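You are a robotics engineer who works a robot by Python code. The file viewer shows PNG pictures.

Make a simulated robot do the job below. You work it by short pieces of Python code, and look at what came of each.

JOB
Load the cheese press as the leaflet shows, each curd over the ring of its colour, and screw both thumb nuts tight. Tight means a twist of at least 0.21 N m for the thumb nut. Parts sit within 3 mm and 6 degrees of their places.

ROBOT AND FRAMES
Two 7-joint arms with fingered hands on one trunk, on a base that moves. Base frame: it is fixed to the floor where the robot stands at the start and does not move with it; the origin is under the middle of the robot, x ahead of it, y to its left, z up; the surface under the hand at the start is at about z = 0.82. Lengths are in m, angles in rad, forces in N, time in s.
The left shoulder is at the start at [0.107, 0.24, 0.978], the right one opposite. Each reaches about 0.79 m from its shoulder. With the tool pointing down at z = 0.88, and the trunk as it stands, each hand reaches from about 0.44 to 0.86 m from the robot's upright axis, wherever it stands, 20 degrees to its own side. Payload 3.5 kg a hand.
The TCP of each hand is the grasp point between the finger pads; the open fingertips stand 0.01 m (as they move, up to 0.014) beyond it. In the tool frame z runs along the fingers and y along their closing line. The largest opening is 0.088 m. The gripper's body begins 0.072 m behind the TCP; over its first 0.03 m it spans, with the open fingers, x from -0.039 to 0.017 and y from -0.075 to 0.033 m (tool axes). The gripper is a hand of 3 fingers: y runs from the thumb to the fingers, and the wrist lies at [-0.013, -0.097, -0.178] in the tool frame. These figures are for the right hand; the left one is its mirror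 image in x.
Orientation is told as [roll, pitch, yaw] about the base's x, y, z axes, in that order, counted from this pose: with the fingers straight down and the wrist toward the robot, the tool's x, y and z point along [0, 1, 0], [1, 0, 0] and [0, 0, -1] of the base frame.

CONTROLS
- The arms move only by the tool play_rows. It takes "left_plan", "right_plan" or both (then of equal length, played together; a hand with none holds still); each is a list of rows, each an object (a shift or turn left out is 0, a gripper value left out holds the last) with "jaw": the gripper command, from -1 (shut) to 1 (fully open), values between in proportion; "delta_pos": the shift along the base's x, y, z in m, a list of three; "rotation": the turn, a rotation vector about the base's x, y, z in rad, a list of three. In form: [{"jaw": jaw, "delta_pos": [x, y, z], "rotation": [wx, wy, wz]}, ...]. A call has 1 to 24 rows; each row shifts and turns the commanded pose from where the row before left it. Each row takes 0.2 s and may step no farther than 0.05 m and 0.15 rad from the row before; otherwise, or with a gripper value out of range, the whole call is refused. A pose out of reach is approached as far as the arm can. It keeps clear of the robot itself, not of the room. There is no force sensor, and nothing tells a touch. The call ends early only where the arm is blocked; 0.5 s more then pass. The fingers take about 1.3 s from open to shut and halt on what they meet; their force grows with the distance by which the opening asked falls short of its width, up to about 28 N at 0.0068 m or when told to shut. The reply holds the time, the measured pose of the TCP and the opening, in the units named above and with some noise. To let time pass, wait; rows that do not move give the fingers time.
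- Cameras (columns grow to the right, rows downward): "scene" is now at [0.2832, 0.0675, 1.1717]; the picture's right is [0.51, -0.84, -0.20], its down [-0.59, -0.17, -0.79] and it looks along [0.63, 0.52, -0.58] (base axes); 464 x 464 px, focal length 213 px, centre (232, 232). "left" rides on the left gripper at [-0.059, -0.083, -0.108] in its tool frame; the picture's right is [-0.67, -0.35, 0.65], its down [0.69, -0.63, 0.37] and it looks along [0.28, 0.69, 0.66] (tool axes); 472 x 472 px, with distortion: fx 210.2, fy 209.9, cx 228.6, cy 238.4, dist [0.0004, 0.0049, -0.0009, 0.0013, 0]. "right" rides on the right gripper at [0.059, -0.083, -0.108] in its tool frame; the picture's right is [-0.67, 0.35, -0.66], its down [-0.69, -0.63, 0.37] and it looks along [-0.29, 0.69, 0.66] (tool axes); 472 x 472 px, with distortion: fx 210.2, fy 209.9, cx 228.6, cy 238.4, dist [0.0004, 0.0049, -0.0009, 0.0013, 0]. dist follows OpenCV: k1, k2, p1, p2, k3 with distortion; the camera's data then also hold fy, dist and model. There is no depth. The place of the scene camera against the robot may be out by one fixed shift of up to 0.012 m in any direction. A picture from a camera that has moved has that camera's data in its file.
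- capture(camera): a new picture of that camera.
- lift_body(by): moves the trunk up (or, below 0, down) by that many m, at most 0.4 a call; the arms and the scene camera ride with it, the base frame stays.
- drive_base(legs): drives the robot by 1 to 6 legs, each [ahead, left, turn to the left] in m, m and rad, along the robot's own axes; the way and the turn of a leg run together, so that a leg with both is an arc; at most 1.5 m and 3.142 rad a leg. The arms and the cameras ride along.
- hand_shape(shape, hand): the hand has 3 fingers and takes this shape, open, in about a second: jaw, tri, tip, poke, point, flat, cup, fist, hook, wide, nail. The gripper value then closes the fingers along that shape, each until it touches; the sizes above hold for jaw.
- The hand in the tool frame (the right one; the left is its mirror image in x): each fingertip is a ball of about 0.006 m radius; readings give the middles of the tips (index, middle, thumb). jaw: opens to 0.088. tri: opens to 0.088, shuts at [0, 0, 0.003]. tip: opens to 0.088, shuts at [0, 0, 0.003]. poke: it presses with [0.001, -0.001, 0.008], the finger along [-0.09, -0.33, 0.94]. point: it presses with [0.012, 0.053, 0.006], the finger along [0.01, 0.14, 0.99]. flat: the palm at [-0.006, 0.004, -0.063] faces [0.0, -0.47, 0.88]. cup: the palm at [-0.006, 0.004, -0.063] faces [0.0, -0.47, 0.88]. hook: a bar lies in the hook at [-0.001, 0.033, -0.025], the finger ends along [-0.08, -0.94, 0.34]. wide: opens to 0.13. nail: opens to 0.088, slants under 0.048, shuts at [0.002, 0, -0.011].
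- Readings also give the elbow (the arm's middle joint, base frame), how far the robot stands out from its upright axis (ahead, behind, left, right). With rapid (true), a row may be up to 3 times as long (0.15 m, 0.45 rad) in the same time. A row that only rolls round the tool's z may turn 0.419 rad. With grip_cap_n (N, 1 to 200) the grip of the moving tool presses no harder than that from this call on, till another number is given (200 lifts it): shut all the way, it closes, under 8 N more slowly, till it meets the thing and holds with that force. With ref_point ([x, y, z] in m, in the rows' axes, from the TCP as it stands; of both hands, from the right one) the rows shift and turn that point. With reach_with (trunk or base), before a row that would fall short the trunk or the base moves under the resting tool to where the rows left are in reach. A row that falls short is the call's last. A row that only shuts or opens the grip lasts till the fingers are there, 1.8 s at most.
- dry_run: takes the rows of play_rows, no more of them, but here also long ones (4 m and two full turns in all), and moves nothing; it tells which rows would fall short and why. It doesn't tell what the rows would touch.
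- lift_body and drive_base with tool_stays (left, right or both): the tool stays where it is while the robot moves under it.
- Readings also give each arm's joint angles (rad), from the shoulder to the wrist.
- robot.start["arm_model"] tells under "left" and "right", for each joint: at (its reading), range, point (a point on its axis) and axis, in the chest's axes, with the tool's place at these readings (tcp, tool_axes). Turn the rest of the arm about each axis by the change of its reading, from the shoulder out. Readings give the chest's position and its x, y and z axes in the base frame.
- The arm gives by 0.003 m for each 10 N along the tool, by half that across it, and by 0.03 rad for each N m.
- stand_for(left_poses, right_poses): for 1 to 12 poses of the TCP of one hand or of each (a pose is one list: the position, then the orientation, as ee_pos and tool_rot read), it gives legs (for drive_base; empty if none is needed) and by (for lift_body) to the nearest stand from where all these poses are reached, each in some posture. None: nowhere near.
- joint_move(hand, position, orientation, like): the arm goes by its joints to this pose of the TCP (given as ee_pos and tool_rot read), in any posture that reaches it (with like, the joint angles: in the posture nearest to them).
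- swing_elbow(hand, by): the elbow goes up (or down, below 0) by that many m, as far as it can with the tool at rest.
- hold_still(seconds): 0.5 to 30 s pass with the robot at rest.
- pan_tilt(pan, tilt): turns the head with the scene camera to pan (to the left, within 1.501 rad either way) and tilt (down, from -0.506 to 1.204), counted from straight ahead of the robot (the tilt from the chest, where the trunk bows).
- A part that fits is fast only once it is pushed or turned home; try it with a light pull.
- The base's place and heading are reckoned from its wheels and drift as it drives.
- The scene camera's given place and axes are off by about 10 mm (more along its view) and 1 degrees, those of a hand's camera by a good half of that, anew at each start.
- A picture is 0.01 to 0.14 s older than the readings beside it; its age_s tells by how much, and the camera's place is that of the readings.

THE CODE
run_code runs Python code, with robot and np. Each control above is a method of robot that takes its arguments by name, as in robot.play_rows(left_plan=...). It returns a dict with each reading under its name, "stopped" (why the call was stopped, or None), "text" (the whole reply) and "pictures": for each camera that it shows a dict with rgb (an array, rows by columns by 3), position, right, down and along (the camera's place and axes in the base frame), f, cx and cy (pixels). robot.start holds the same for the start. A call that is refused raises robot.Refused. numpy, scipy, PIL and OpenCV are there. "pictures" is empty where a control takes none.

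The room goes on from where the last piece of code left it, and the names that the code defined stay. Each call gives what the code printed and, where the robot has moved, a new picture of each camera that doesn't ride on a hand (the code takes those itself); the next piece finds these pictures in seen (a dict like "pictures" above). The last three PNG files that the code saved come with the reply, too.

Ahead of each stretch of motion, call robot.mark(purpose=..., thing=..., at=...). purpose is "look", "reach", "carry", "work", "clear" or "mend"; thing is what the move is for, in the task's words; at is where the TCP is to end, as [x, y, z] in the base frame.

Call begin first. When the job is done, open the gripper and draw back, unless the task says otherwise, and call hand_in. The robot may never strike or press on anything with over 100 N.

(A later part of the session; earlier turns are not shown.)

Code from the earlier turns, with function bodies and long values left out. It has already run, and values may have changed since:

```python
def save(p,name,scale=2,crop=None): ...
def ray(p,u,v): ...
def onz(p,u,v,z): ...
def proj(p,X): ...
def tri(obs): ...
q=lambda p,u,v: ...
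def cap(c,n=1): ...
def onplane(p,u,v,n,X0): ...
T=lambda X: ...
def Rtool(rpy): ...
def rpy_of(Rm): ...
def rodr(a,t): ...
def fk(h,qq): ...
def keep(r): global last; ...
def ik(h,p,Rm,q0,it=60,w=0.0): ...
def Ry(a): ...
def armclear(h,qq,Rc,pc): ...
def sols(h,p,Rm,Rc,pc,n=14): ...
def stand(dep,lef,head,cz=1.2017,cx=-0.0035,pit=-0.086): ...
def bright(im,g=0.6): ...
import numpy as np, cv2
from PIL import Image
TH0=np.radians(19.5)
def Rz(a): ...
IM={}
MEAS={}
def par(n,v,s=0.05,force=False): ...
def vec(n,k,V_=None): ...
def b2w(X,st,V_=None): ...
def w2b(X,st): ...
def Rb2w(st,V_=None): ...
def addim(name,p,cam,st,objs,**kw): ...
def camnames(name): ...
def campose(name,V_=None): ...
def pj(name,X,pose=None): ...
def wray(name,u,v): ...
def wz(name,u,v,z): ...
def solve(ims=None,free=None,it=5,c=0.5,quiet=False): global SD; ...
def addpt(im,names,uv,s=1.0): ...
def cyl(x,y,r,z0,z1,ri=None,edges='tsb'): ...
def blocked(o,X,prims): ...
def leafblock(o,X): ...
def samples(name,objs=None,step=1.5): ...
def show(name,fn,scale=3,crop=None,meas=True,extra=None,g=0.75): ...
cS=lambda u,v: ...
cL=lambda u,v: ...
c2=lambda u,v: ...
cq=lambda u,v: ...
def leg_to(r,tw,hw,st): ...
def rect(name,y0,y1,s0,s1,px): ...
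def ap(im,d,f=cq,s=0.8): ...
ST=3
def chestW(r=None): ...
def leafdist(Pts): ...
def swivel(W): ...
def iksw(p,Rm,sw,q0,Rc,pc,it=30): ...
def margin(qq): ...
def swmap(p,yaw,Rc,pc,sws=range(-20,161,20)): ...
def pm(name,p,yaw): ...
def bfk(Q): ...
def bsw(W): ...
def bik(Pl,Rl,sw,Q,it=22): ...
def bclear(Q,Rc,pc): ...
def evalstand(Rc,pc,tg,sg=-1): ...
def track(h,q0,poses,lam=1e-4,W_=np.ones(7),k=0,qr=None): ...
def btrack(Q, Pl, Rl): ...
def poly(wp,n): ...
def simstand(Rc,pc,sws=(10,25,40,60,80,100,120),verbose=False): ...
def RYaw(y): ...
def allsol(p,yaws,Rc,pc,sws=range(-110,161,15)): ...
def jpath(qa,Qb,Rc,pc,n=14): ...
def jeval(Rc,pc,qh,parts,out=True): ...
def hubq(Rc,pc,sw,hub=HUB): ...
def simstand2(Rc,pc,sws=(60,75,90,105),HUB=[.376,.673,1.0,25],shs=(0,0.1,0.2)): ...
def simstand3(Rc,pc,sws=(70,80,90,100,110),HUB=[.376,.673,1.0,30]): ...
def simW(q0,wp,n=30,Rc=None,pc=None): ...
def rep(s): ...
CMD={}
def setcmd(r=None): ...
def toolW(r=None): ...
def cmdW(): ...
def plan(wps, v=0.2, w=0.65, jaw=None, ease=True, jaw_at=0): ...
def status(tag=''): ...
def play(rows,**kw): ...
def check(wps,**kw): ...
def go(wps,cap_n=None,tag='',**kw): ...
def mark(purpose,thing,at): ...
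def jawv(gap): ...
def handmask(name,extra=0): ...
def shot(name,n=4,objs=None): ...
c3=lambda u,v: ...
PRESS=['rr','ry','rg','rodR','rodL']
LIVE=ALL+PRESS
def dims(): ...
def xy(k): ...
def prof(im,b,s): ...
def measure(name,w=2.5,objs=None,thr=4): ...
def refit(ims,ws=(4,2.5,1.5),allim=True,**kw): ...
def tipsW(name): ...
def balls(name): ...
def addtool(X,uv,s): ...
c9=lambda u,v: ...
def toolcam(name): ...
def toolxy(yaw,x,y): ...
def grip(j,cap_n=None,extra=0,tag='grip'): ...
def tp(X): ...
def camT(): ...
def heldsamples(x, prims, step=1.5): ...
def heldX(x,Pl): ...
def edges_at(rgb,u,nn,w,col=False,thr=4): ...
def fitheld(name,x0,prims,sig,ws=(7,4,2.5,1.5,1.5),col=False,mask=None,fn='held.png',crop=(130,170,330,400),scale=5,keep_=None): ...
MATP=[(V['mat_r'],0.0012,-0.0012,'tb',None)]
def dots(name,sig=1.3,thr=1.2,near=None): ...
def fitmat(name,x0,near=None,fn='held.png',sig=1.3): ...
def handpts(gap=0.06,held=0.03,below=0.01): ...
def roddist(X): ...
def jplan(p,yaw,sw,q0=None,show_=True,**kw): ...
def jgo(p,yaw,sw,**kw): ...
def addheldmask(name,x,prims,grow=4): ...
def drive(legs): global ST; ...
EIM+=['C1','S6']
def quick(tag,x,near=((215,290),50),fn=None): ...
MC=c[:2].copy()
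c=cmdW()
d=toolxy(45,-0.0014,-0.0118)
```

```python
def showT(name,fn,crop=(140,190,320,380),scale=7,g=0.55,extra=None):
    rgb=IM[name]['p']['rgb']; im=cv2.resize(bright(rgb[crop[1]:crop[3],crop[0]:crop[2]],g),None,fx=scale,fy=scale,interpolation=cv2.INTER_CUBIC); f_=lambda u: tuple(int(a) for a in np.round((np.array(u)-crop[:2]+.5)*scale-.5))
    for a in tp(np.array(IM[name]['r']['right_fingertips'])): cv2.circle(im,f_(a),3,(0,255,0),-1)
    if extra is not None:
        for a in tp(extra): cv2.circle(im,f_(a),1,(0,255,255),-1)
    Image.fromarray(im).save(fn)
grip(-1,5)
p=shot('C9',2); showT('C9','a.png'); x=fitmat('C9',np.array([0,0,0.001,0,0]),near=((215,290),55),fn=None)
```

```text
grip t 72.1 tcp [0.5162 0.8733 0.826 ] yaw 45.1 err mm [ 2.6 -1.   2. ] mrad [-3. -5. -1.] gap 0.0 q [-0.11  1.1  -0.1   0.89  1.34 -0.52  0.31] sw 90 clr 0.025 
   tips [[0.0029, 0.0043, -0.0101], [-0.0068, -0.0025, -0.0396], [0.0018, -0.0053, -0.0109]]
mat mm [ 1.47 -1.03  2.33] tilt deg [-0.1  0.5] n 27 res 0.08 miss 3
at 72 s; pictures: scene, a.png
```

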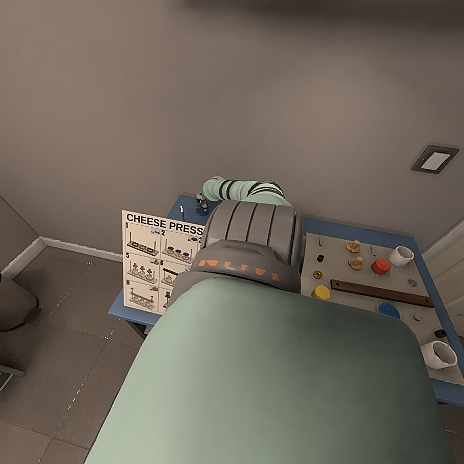

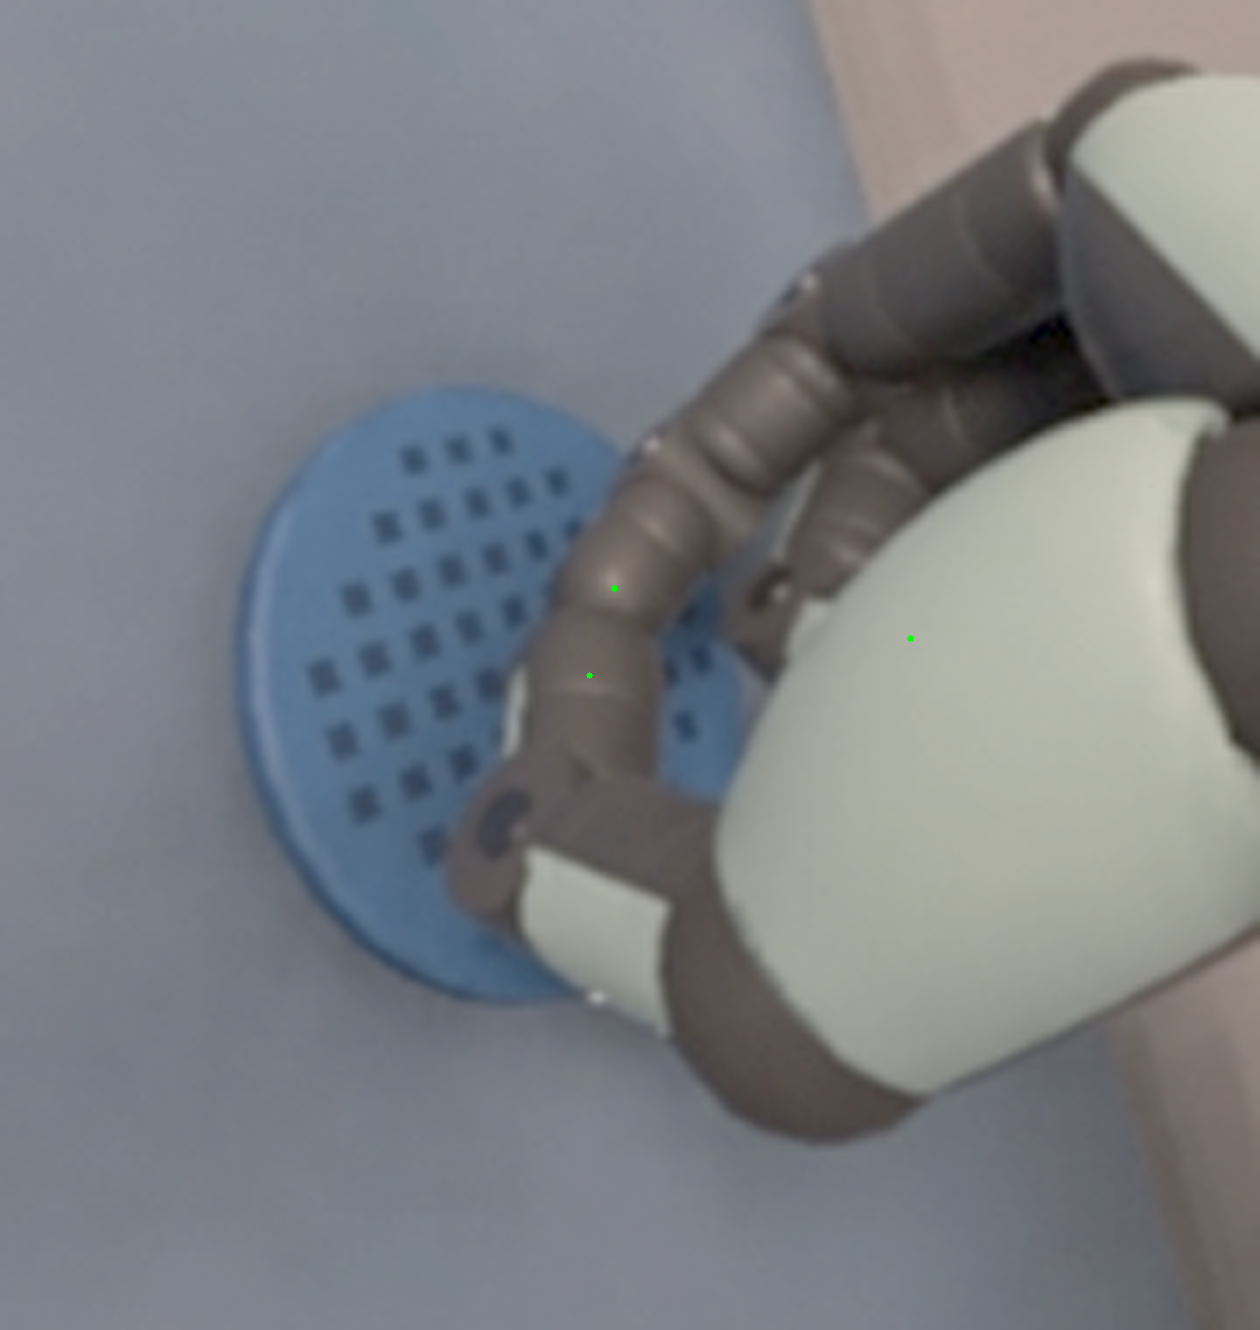

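```python
c=cmdW(); d=toolxy(45,0.0021,-0.0008); MC=c[:2]+d
go([[*MC,0.841,45]],v=0.06)
r=keep(robot.hand_shape(shape='jaw',hand='right'))
grip(jawv(0.063),10)
go([[*MC,0.8265,45]],v=0.035); print(last['right_fingertips'])
grip(-1,6)
p=shot('C10',2); x=fitmat('C10',np.array([0,0,0.006,0,0]),near=((215,290),55))
```

```text
t 73.0 tcp [0.5147 0.8736 0.8421] yaw 45.1 err mm [ 3.2 -1.6  1.1] mrad [-3. -5. -1.] gap 0.0 q [-0.16  1.14 -0.09  0.97  1.31 -0.55  0.41] sw 88 clr 0.037 
grip t 75.7 tcp [0.5148 0.8738 0.842 ] yaw 45.1 err mm [ 3.2 -1.4  1. ] mrad [-3. -5. -1.] gap 0.0616 q [-0.16  1.14 -0.09  0.97  1.31 -0.55  0.41] sw 88 clr 0.037 
   tips [[0.0043, 0.037, 0.0033], [-0.0092, 0.0372, 0.0032], [0.0005, -0.0371, 0.0023]]
 t 77.0 tcp [0.5141 0.8737 0.8291] yaw 45.0 err mm [ 2.6 -1.5  2.6] mrad [-5. -7.  0.] gap 0.0627 q [-0.13  1.11 -0.1   0.92  1.32 -0.53  0.35] sw 89 clr 0.028 
[[0.0043, 0.037, 0.0033], [-0.0092, 0.0372, 0.0032], [-0.0001, -0.0374, 0.0019]]
grip t 78.0 tcp [0.5141 0.8738 0.8292] yaw 45.0 err mm [ 2.6 -1.4  2.7] mrad [-5. -7.  0.] gap 0.0522 q [-0.13  1.11 -0.1   0.92  1.32 -0.53  0.35] sw 89 clr 0.028 
   tips [[0.005, 0.032, 0.0025], [-0.0092, 0.0304, 0.0028], [-0.0001, -0.0338, 0.0018]]
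mat mm [-0.38 -0.8   6.74] tilt deg [0.1 0.3] n 54 res 0.06 miss 0
at 78 s; pictures: scene, held.png
```

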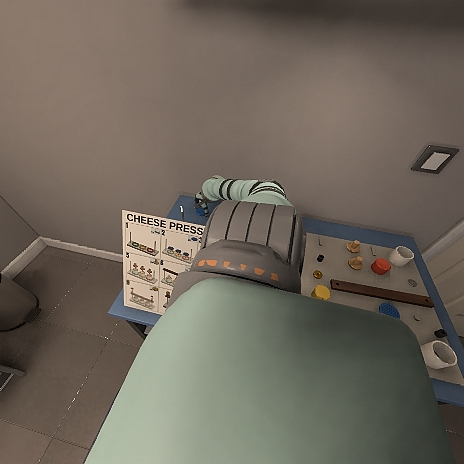

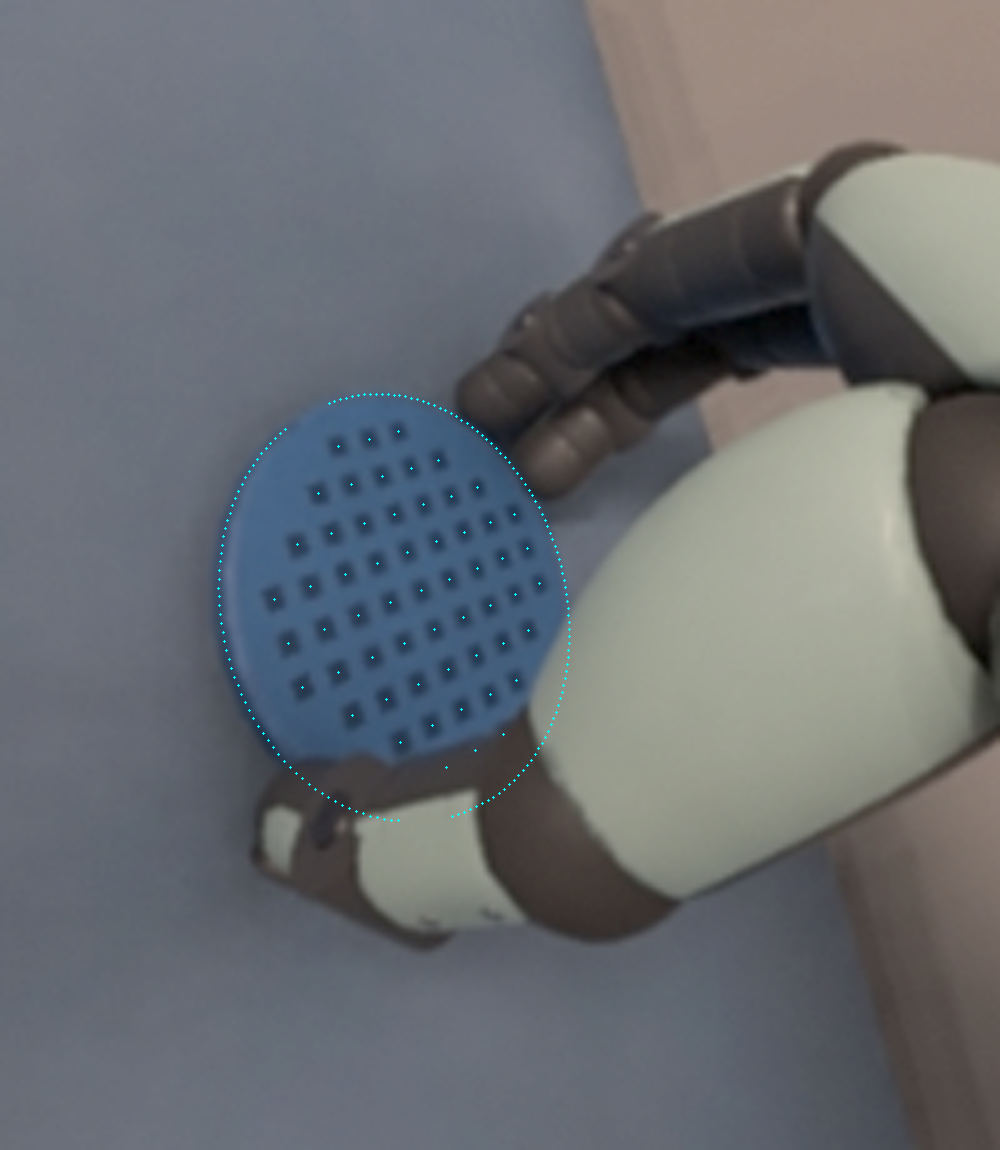

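```python
pt,Rt=toolcam('C10'); Xm=pt+Rt@x[:3]; print(Xm)
c=cmdW(); g=xy('rg'); tgt=np.array([0.466,g[1]+0.002]); d=tgt-Xm[:2]
check([[*(c[:2]+d),0.8275,45]])
go([[*(c[:2]+d),0.8275,45]],v=0.06,cap_n=3); print(last['right_fingertips'])
LIVE.remove('md')
p=shot('C11',3); x=fitmat('C11',np.array([0,0,0.006,0,0]),near=((215,290),55)); addheldmask('C11',x,MATP)
show('C11','right.png',3,meas=False)
```

```text
[0.5145 0.8733 0.8227]
err 0.0005 margin 0.77 j1 clear 0.026 (end 0.031) sw 89->86 elbow [0.27 0.56 1.15] [-0.38  1.09  0.01  1.28  0.97 -0.57  0.78]
2 every row is in reach
 t 79.7 tcp [0.4656 0.8441 0.8299] yaw 45.0 err mm [ 2.6 -0.6  2.4] mrad [-3. -7.  0.] gap 0.0508 q [-0.39  1.09  0.02  1.27  0.98 -0.56  0.76] sw 86 clr 0.032 
[[0.005, 0.032, 0.0025], [-0.0092, 0.0308, 0.0028], [-0.0005, -0.032, 0.0029]]
mat mm [-0.84  0.44  7.29] tilt deg [0.1 0.3] n 54 res 0.06 miss 0
at 80 s; pictures: scene, held.png, right.png
```

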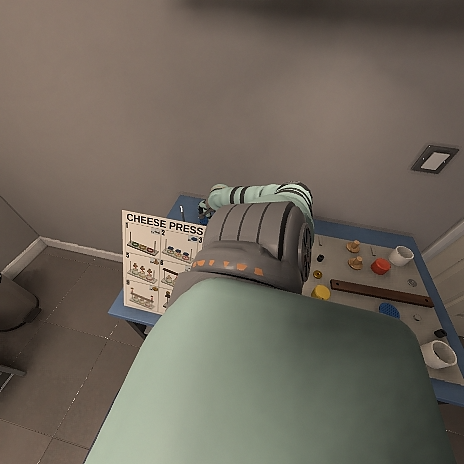

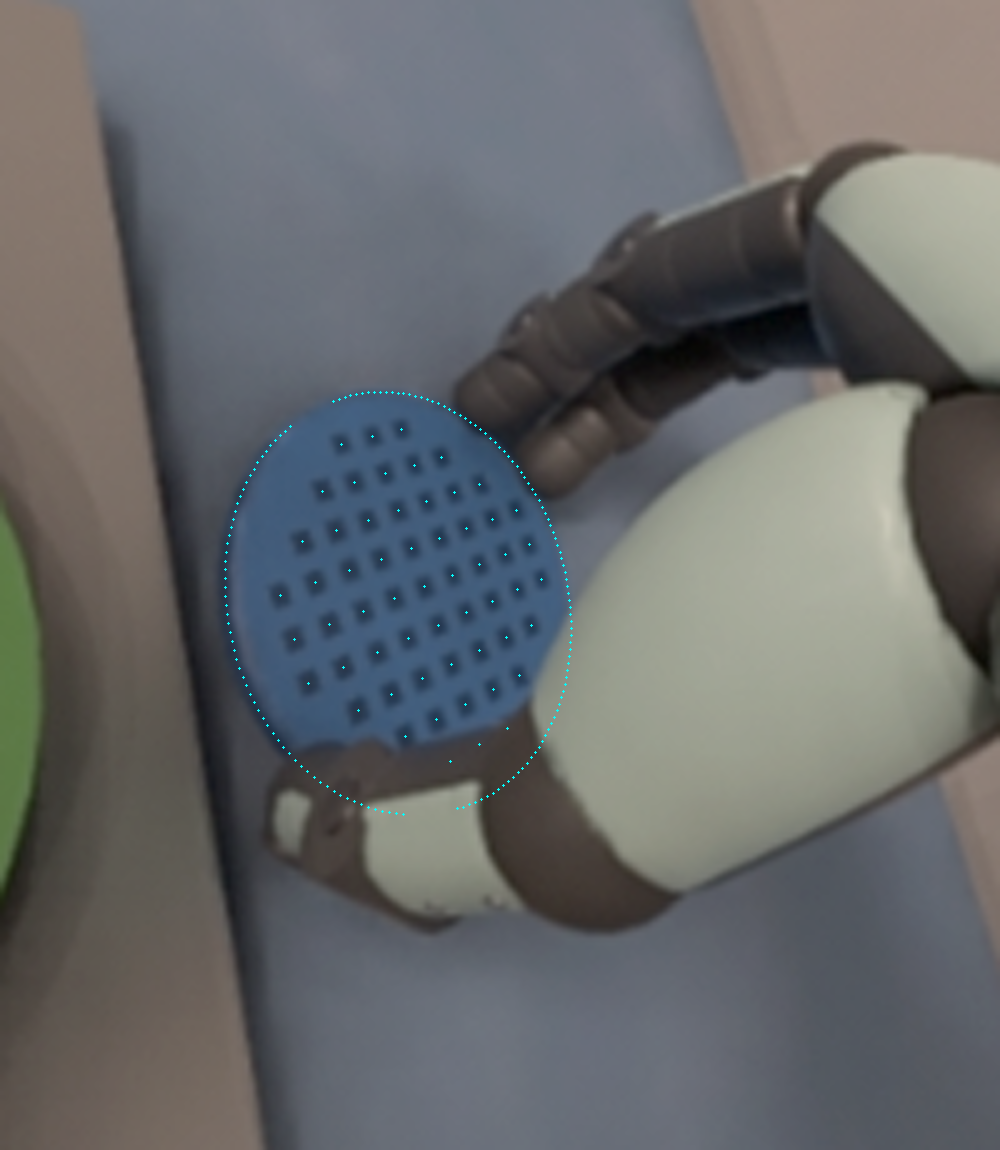

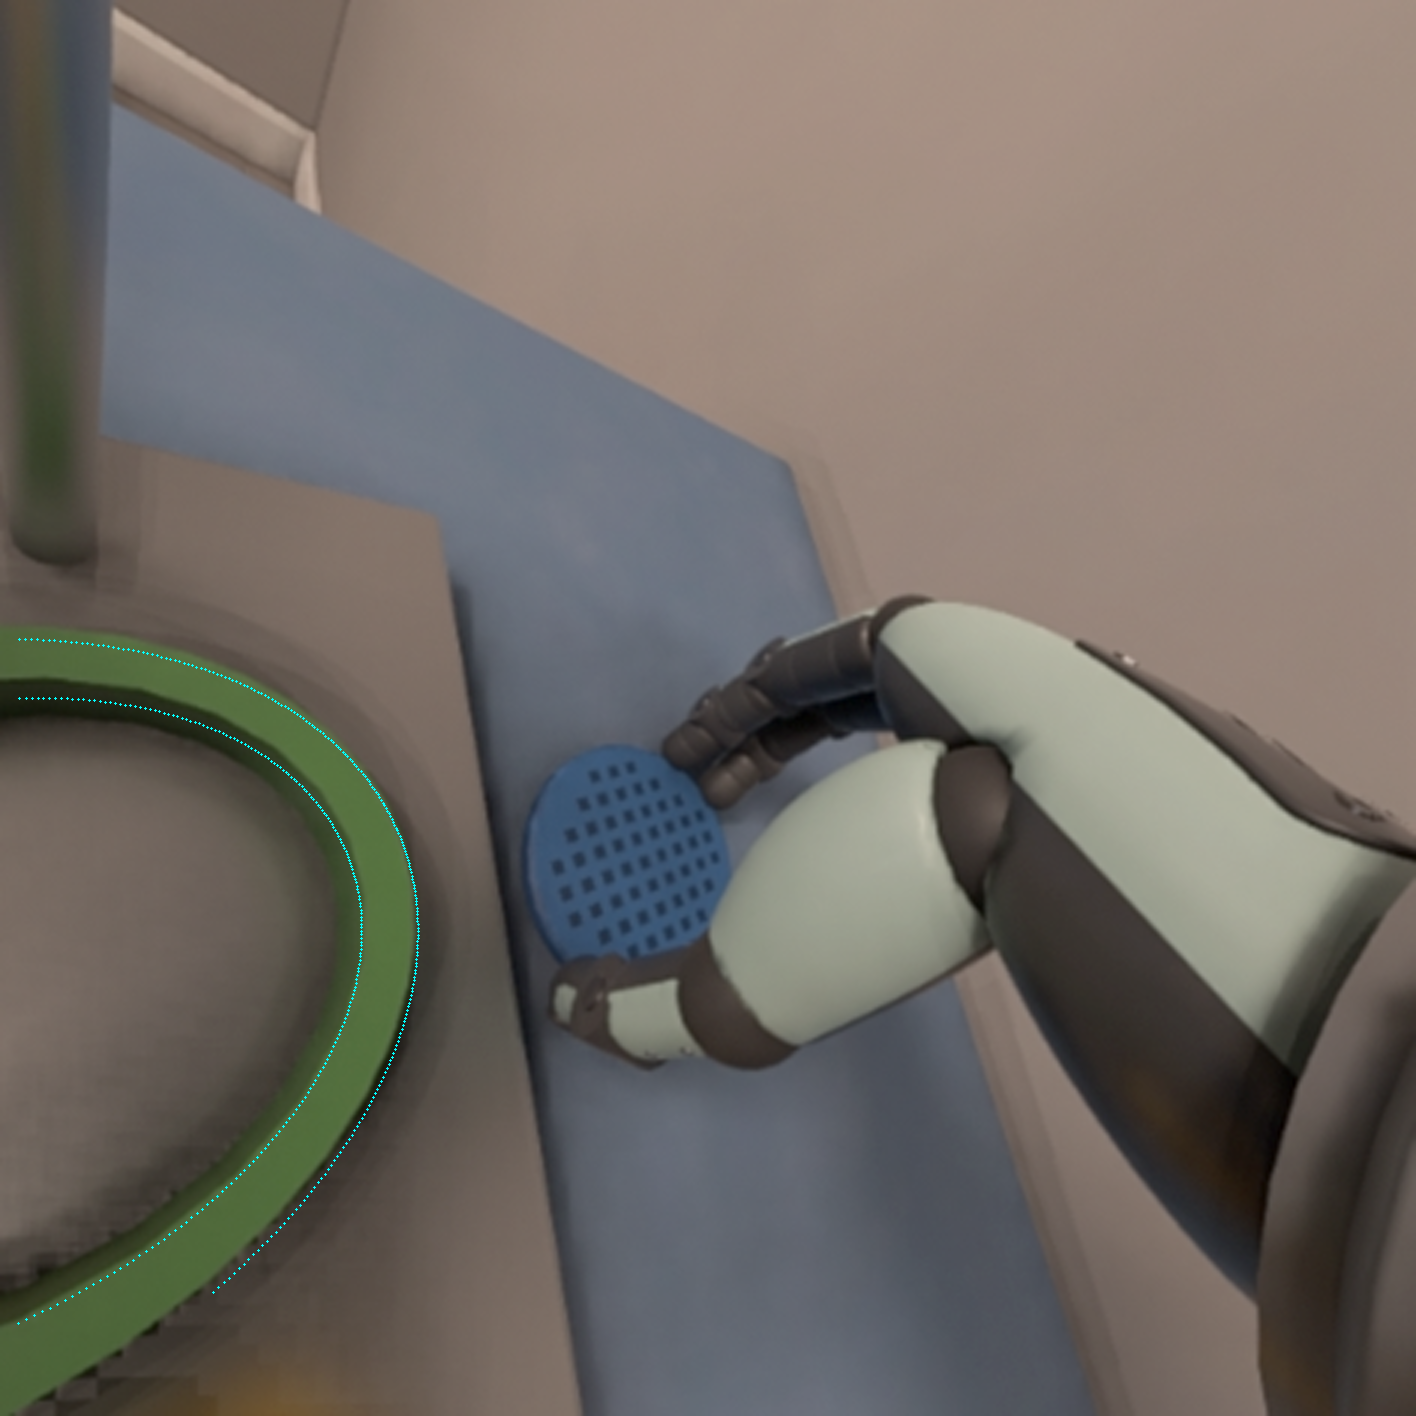

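```python
addpt('C11',['rodL_x','rodL_y','base_z'],c3(55,535),2.0); addpt('C11',['pbBL_x','pbBL_y','base_z'],c3(440,514),1.0); addpt('C11',['tBL_x','tBL_y','zt'],c3(790,463),0.8)
EIM.append('C11'); MEAS['C1']=[];MEAS['C2']=[]
sd=refit(['C11'],(7,4,2,1.5)); dims(); print(vec('st4_',3),vec('iC11_',6)*1000,xy('rg'))
show('C11','right.png',3)
c=cmdW(); TILT=np.array([-0.010,0.005,0])
go([[c[0],c[1],0.8245,45]],v=0.008,cap_n=1); print(last['right_fingertips'])
p=shot('C12',2); x=fitmat('C12',np.array([0,0,0.006,0,0]),near=((215,290),55))
```

```text
{'S': (881, 0.13), 'S2': (438, 0.14), 'S3': (575, 0.16), 'L': (813, 0.14), 'R': (688, 0.17), 'R2': (311, 0.21), 'S5': (241, 0.16), 'R3': (2, 3.2), 'A1': (610, 0.21), 'A2': (507, 0.18), 'TOOL': (12, 0.44), 'A3': (600, 0.13), 'A4': (490, 0.15), 'B1': (812, 0.22), 'C1': (4, 0.49), 'S6': (245, 0.15), 'C11': (451, 0.28)}
{'zb': 0.8256, 'zt': 0.8193, 'mat_z1': 0.8399, 'mould_z1': 0.8769, 'curd_z1': 0.8663, 'fol_z1': 0.868, 'sp_z1': 0.8484, 'wa_z1': 0.8307, 'nut_z1': 0.8424, 'bar_z1': 0.841, 'ring_z1': 0.8474, 'rod_z1': 0.9742, 'mat_r': 0.0288, 'mat_z0': 0.8374, 'mould_r': 0.029, 'mould_ri': 0.0251, 'curd_r': 0.0242, 'fol_r': 0.0098, 'fd_r': 0.0242, 'fd_z1': 0.8371, 'fd_z0': 0.83, 'sp_r': 0.0099, 'sp_ri': 0.004, 'wa_r': 0.0144, 'wa_z0': 0.829, 'nut_r': 0.0138, 'nut_z0': 0.8338, 'nut_ri': 0.0035, 'hole_r': 0.0045, 'bar_z0': 0.828, 'ring_r': 0.0364, 'ring_ri': 0.0297, 'base_z': 0.8387, 'rod_r': 0.0038, 'curd_z0': 0.8313, 'sp_z0': 0.8292, 'md_z1': 0.824, 'md_z0': 0.8195}
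[0.0072 0.0036 0.0232] [-0.1704  0.1826  0.0759 -0.2612 -0.097  -0.025 ] [0.3708 0.8409]
 t 80.5 tcp [0.4639 0.8429 0.8307] yaw 45.0 err mm [ 1.  -0.8  6.2] mrad [ 1. -6.  0.] gap 0.051 q [-0.39  1.09  0.02  1.27  0.98 -0.55  0.76] sw 86 clr 0.032 
[[0.005, 0.032, 0.0025], [-0.0098, 0.031, 0.0032], [-0.0014, -0.0315, 0.0027]]
mat mm [-1.22  0.54  6.88] tilt deg [ 0.4 -0.1] n 54 res 0.06 miss 0
at 80 s; pictures: scene, right.png, held.png
```

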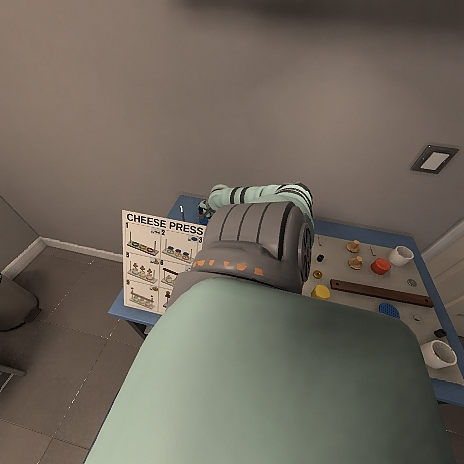

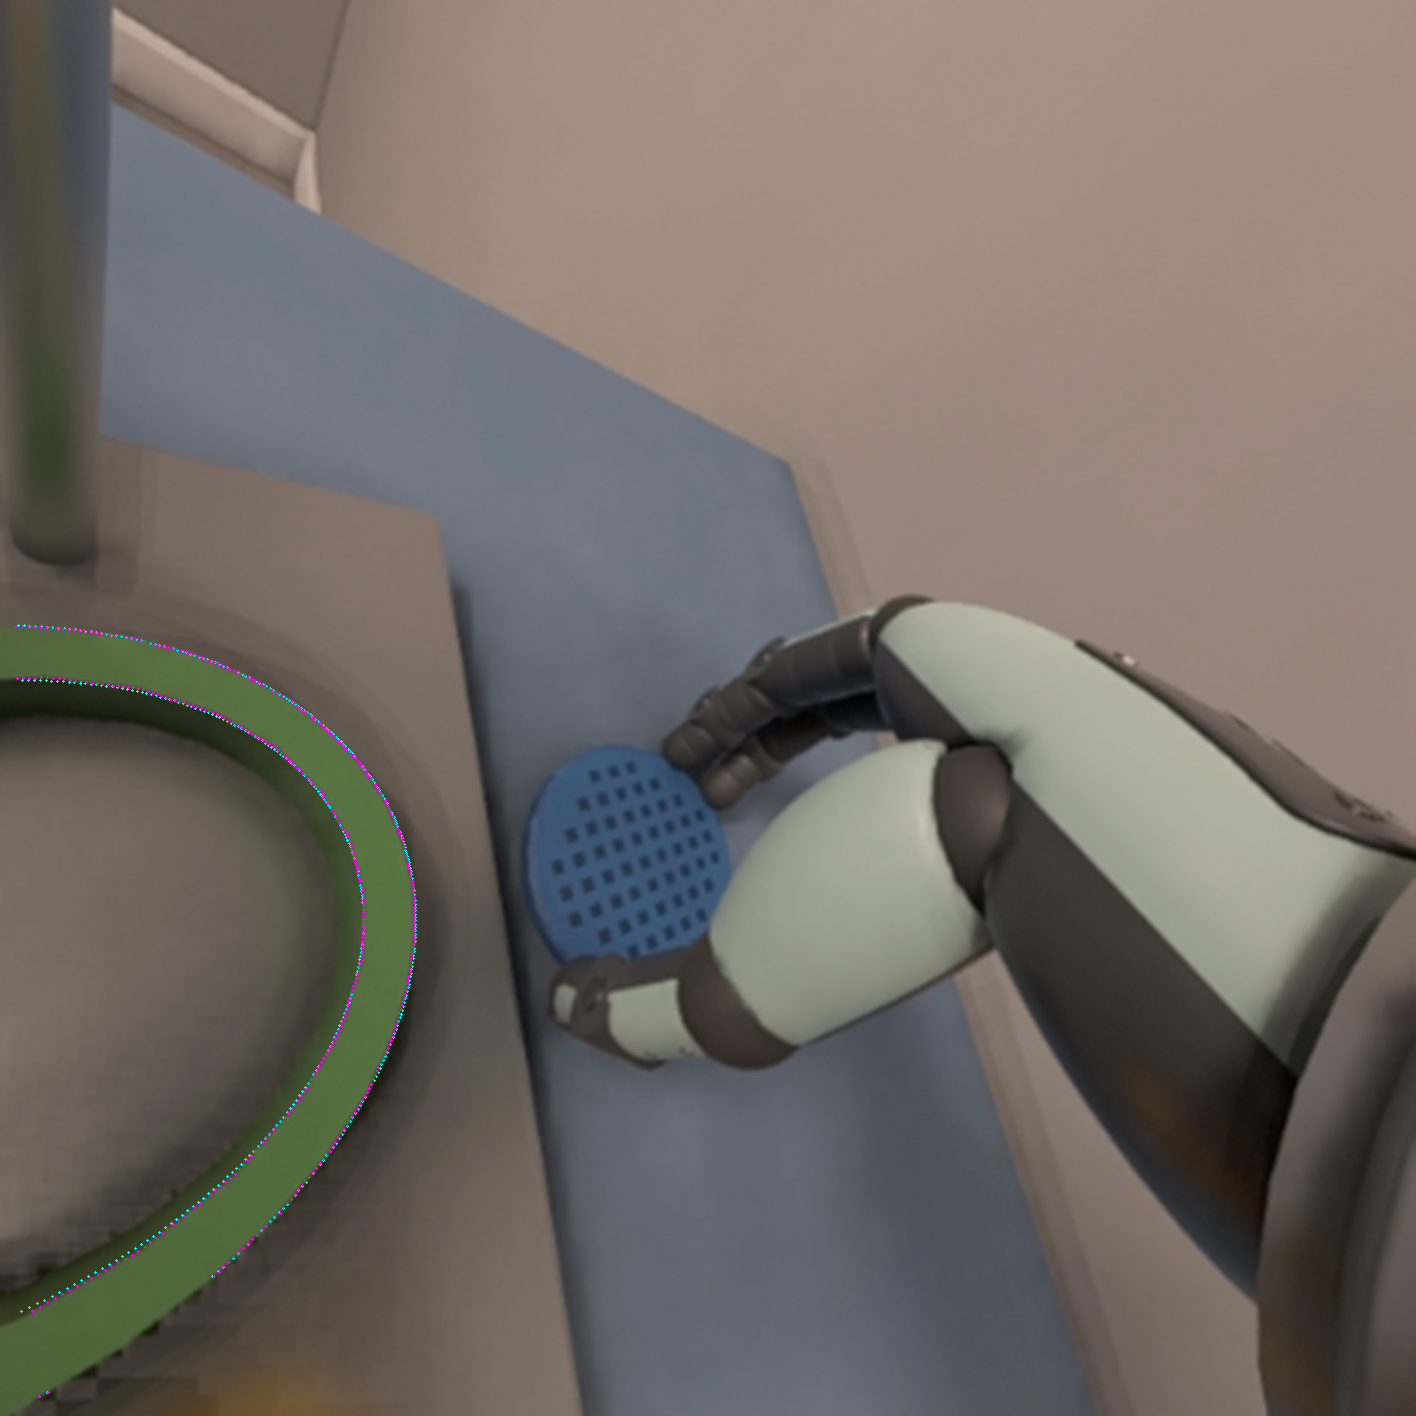

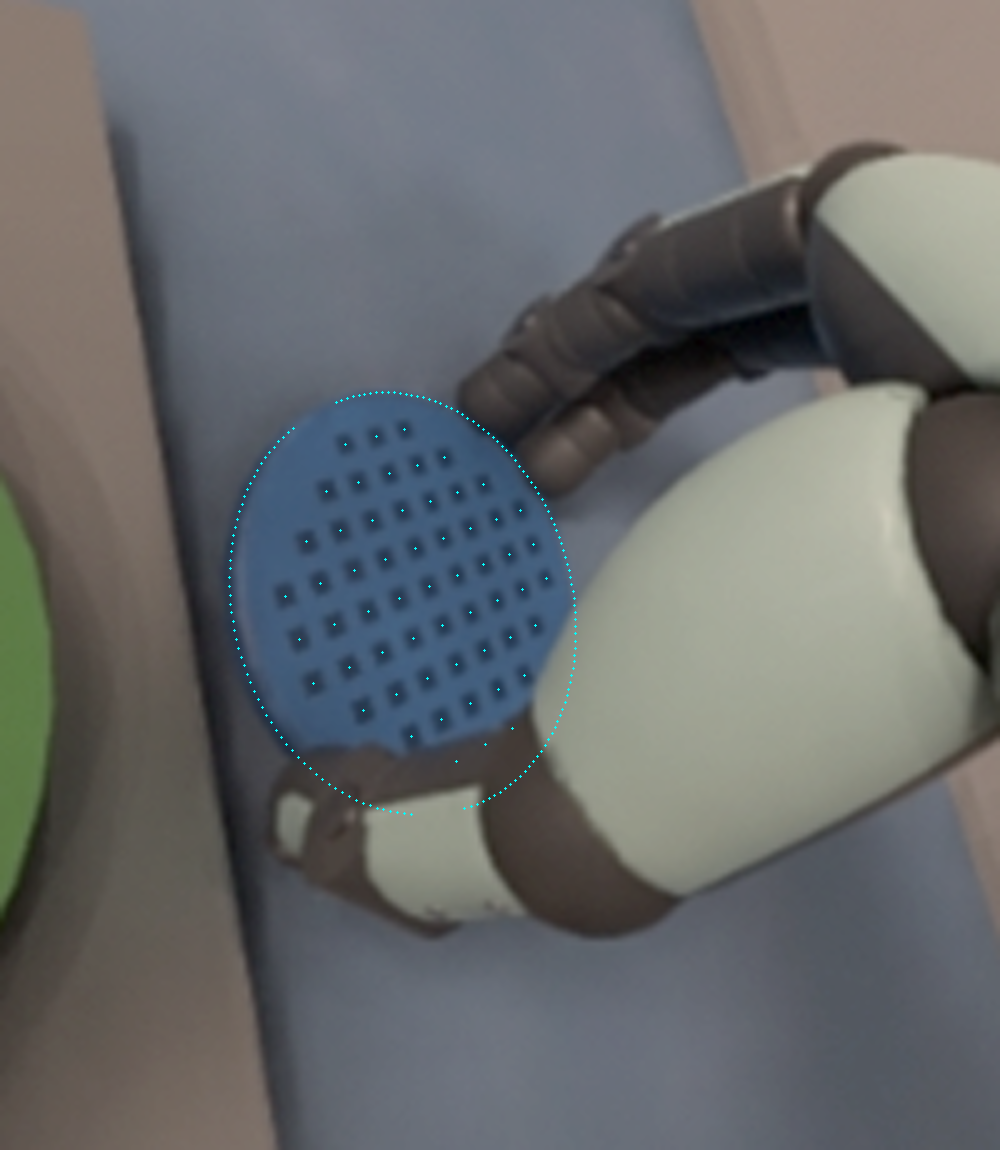

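```python
measure('C12',1); IM['C12']['objs']=['rg']; addheldmask('C12',x,MATP); sd=refit(['C12'],(4,2,1.5),allim=False,free=lambda n:n.startswith('iC12_'))
def toolimg(name):
    o,Rm=campose(name); ot,Rt=campose('TOOL'); Rw=Rm@Rt.T@Rz(-TH0); return o-Rw@camT(),Rw
pt,Rt=toolimg('C12'); Xm=pt+Rt@x[:3]; print(pt,Xm,xy('rg'))
d=xy('rg')-Xm[:2]; c=cmdW(); print(d)
def rowsW(pts,jaws=None):
    rows=[]; p=CMD['p'].copy()
    for i,a in enumerate(pts):
        pn=w2b(np.array(a[:3],float),ST); row=dict(delta_pos=[float(v) for v in pn-p]); p=pn
        if jaws and jaws[i] is not None: row['jaw']=float(jaws[i])
        rows.append(row)
    return rows
mark('mend','fallen drain mat into the green ring',[*xy('rg'),0.858])
play(rowsW([[c[0],c[1],0.864],[*(c[:2]+d*0.45),0.865],[*(c[:2]+d*0.88),0.862],[*(c[:2]+d),0.858]])); status(); print(last['right_fingertips'])
p=shot('C13',1); save(p,'right.png',3)
```

```text
{'C12': (451, 0.32)}
[0.4663 0.8437 0.8292] [0.4675 0.8433 0.8223] [0.3708 0.8409]
[-0.0968 -0.0023]
 t 81.8 tcp [0.3686 0.8399 0.8595] yaw 44.9 err mm [ 2.4 -1.4  1.5] mrad [ 1. -5.  1.] gap 0.0316 q [-0.59  0.96  0.18  1.77  0.7  -0.89  1.17] sw 94 clr 0.022 
[[0.0051, 0.0205, 0.0024], [-0.0089, 0.021, 0.0026], [0.0003, -0.023, 0.0018]]
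at 82 s; pictures: scene, right.png
```

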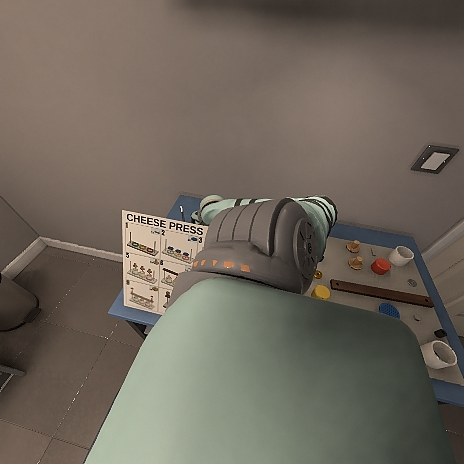

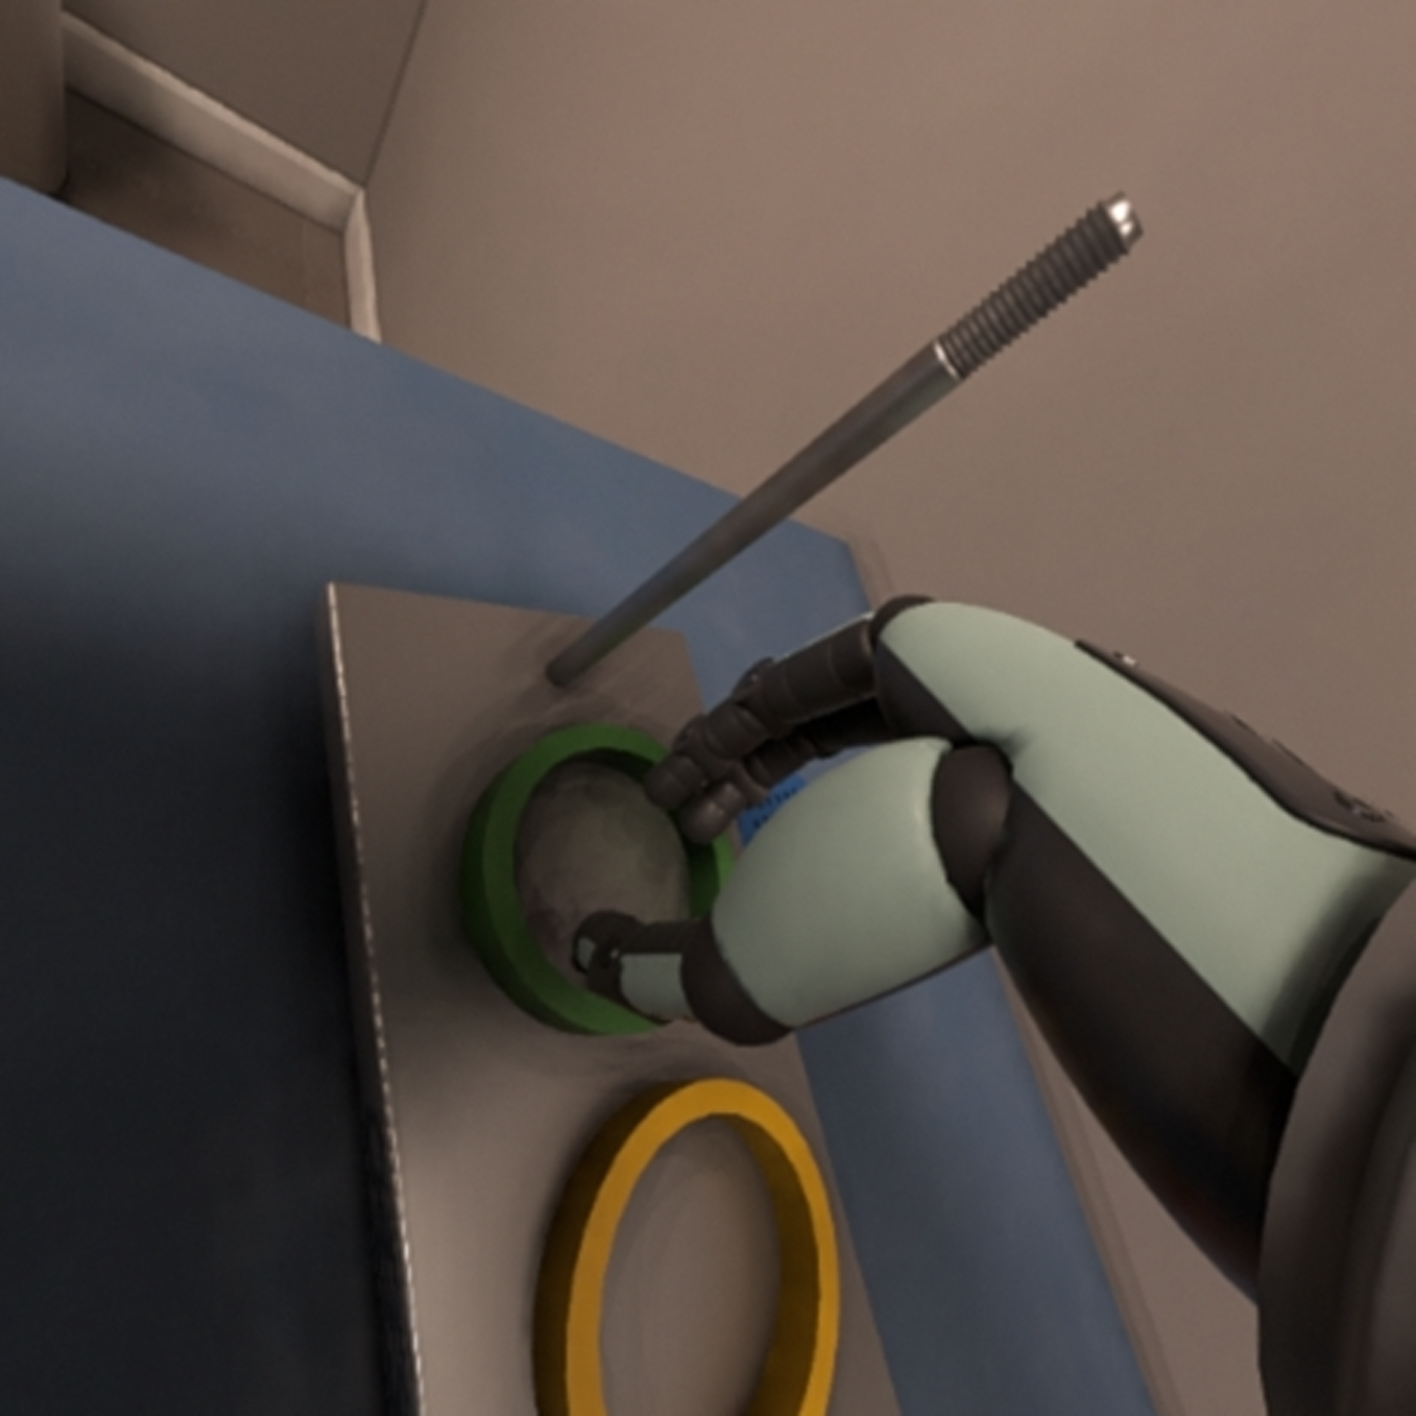

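```python
IM['C13']['objs']=['rg','ry','rodL']; addpt('C13',['rodL_x','rodL_y','rod_z1'],c3(1131,212),1.0); addpt('C13',['pbFL_x','pbFL_y','base_z'],c3(331,584),1.0); addpt('C13',['rodL_x','rodL_y','base_z'],c3(563,670),1.5); EIM.append('C13')
sd=refit(['C13'],(5,2.5,1.5)); dims(); print(vec('right_m',6),vec('st4_',3),vec('iC13_',6)*1000)
for k in PRESS+['pbBL','pbBR']: print(k,xy(k))
show('C13','a.png',3)
TILT=np.zeros(3)
off=np.array([0.0024,-0.0010]); MC=np.array([0.4675,0.8433])+toolxy(45,0.0007,0)-off
mark('mend','fallen drain mat',[*MC,0.829])
go([[0.40,0.841,0.866,45],[*MC,0.862,45],[*MC,0.845,45]],v=0.12,jaw=jawv(0.068),cap_n=10)
p=shot('C14',2); x=fitmat('C14',np.array([0,0,0.022,0,0]),near=((200,295),50))
```

```text
{'S': (881, 0.13), 'S2': (438, 0.15), 'S3': (575, 0.16), 'L': (813, 0.15), 'R': (688, 0.17), 'R2': (311, 0.21), 'S5': (241, 0.16), 'R3': (2, 3.23), 'A1': (610, 0.23), 'A2': (507, 0.18), 'TOOL': (12, 0.41), 'A3': (600, 0.14), 'A4': (490, 0.14), 'B1': (812, 0.22), 'C1': (4, 0.46), 'S6': (245, 0.15), 'C11': (451, 0.22), 'C12': (451, 0.24), 'C13': (662, 0.16)}
{'zb': 0.8258, 'zt': 0.8195, 'mat_z1': 0.84, 'mould_z1': 0.877, 'curd_z1': 0.8664, 'fol_z1': 0.8681, 'sp_z1': 0.8486, 'wa_z1': 0.8308, 'nut_z1': 0.8426, 'bar_z1': 0.8411, 'ring_z1': 0.8481, 'rod_z1': 0.976, 'mat_r': 0.0288, 'mat_z0': 0.8376, 'mould_r': 0.029, 'mould_ri': 0.0251, 'curd_r': 0.0242, 'fol_r': 0.0098, 'fd_r': 0.0243, 'fd_z1': 0.8372, 'fd_z0': 0.8301, 'sp_r': 0.0099, 'sp_ri': 0.004, 'wa_r': 0.0144, 'wa_z0': 0.829, 'nut_r': 0.0138, 'nut_z0': 0.834, 'nut_ri': 0.0035, 'hole_r': 0.0045, 'bar_z0': 0.828, 'ring_r': 0.0363, 'ring_ri': 0.0297, 'base_z': 0.839, 'rod_r': 0.0038, 'curd_z0': 0.8314, 'sp_z0': 0.8293, 'md_z1': 0.8241, 'md_z0': 0.8194}
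[ 0.0064 -0.0044  0.0045 -0.0055 -0.0138  0.0005] [0.0065 0.0042 0.0229] [-0.0665 -0.3533  0.5541  0.4452 -0.0863  0.5093]
rr [0.3741 0.6706]
ry [0.3728 0.7555]
rg [0.3705 0.8409]
rodR [0.3757 0.6158]
rodL [0.3688 0.8961]
pbBL [0.4221 0.915 ]
pbBR [0.4295 0.5995]
 t 83.9 tcp [0.4684 0.8447 0.8459] yaw 45.2 err mm [ 3.8 -0.1  0.9] mrad [ 1. -5. -4.] gap 0.07 q [-0.42  1.14  0.02  1.31  1.02 -0.58  0.8 ] sw 83 clr 0.047 
mat mm [ 0.87 -4.08 23.07] tilt deg [-0.1  0.2] n 54 res 0.05 miss 2
at 84 s; pictures: scene, a.png, held.png
```

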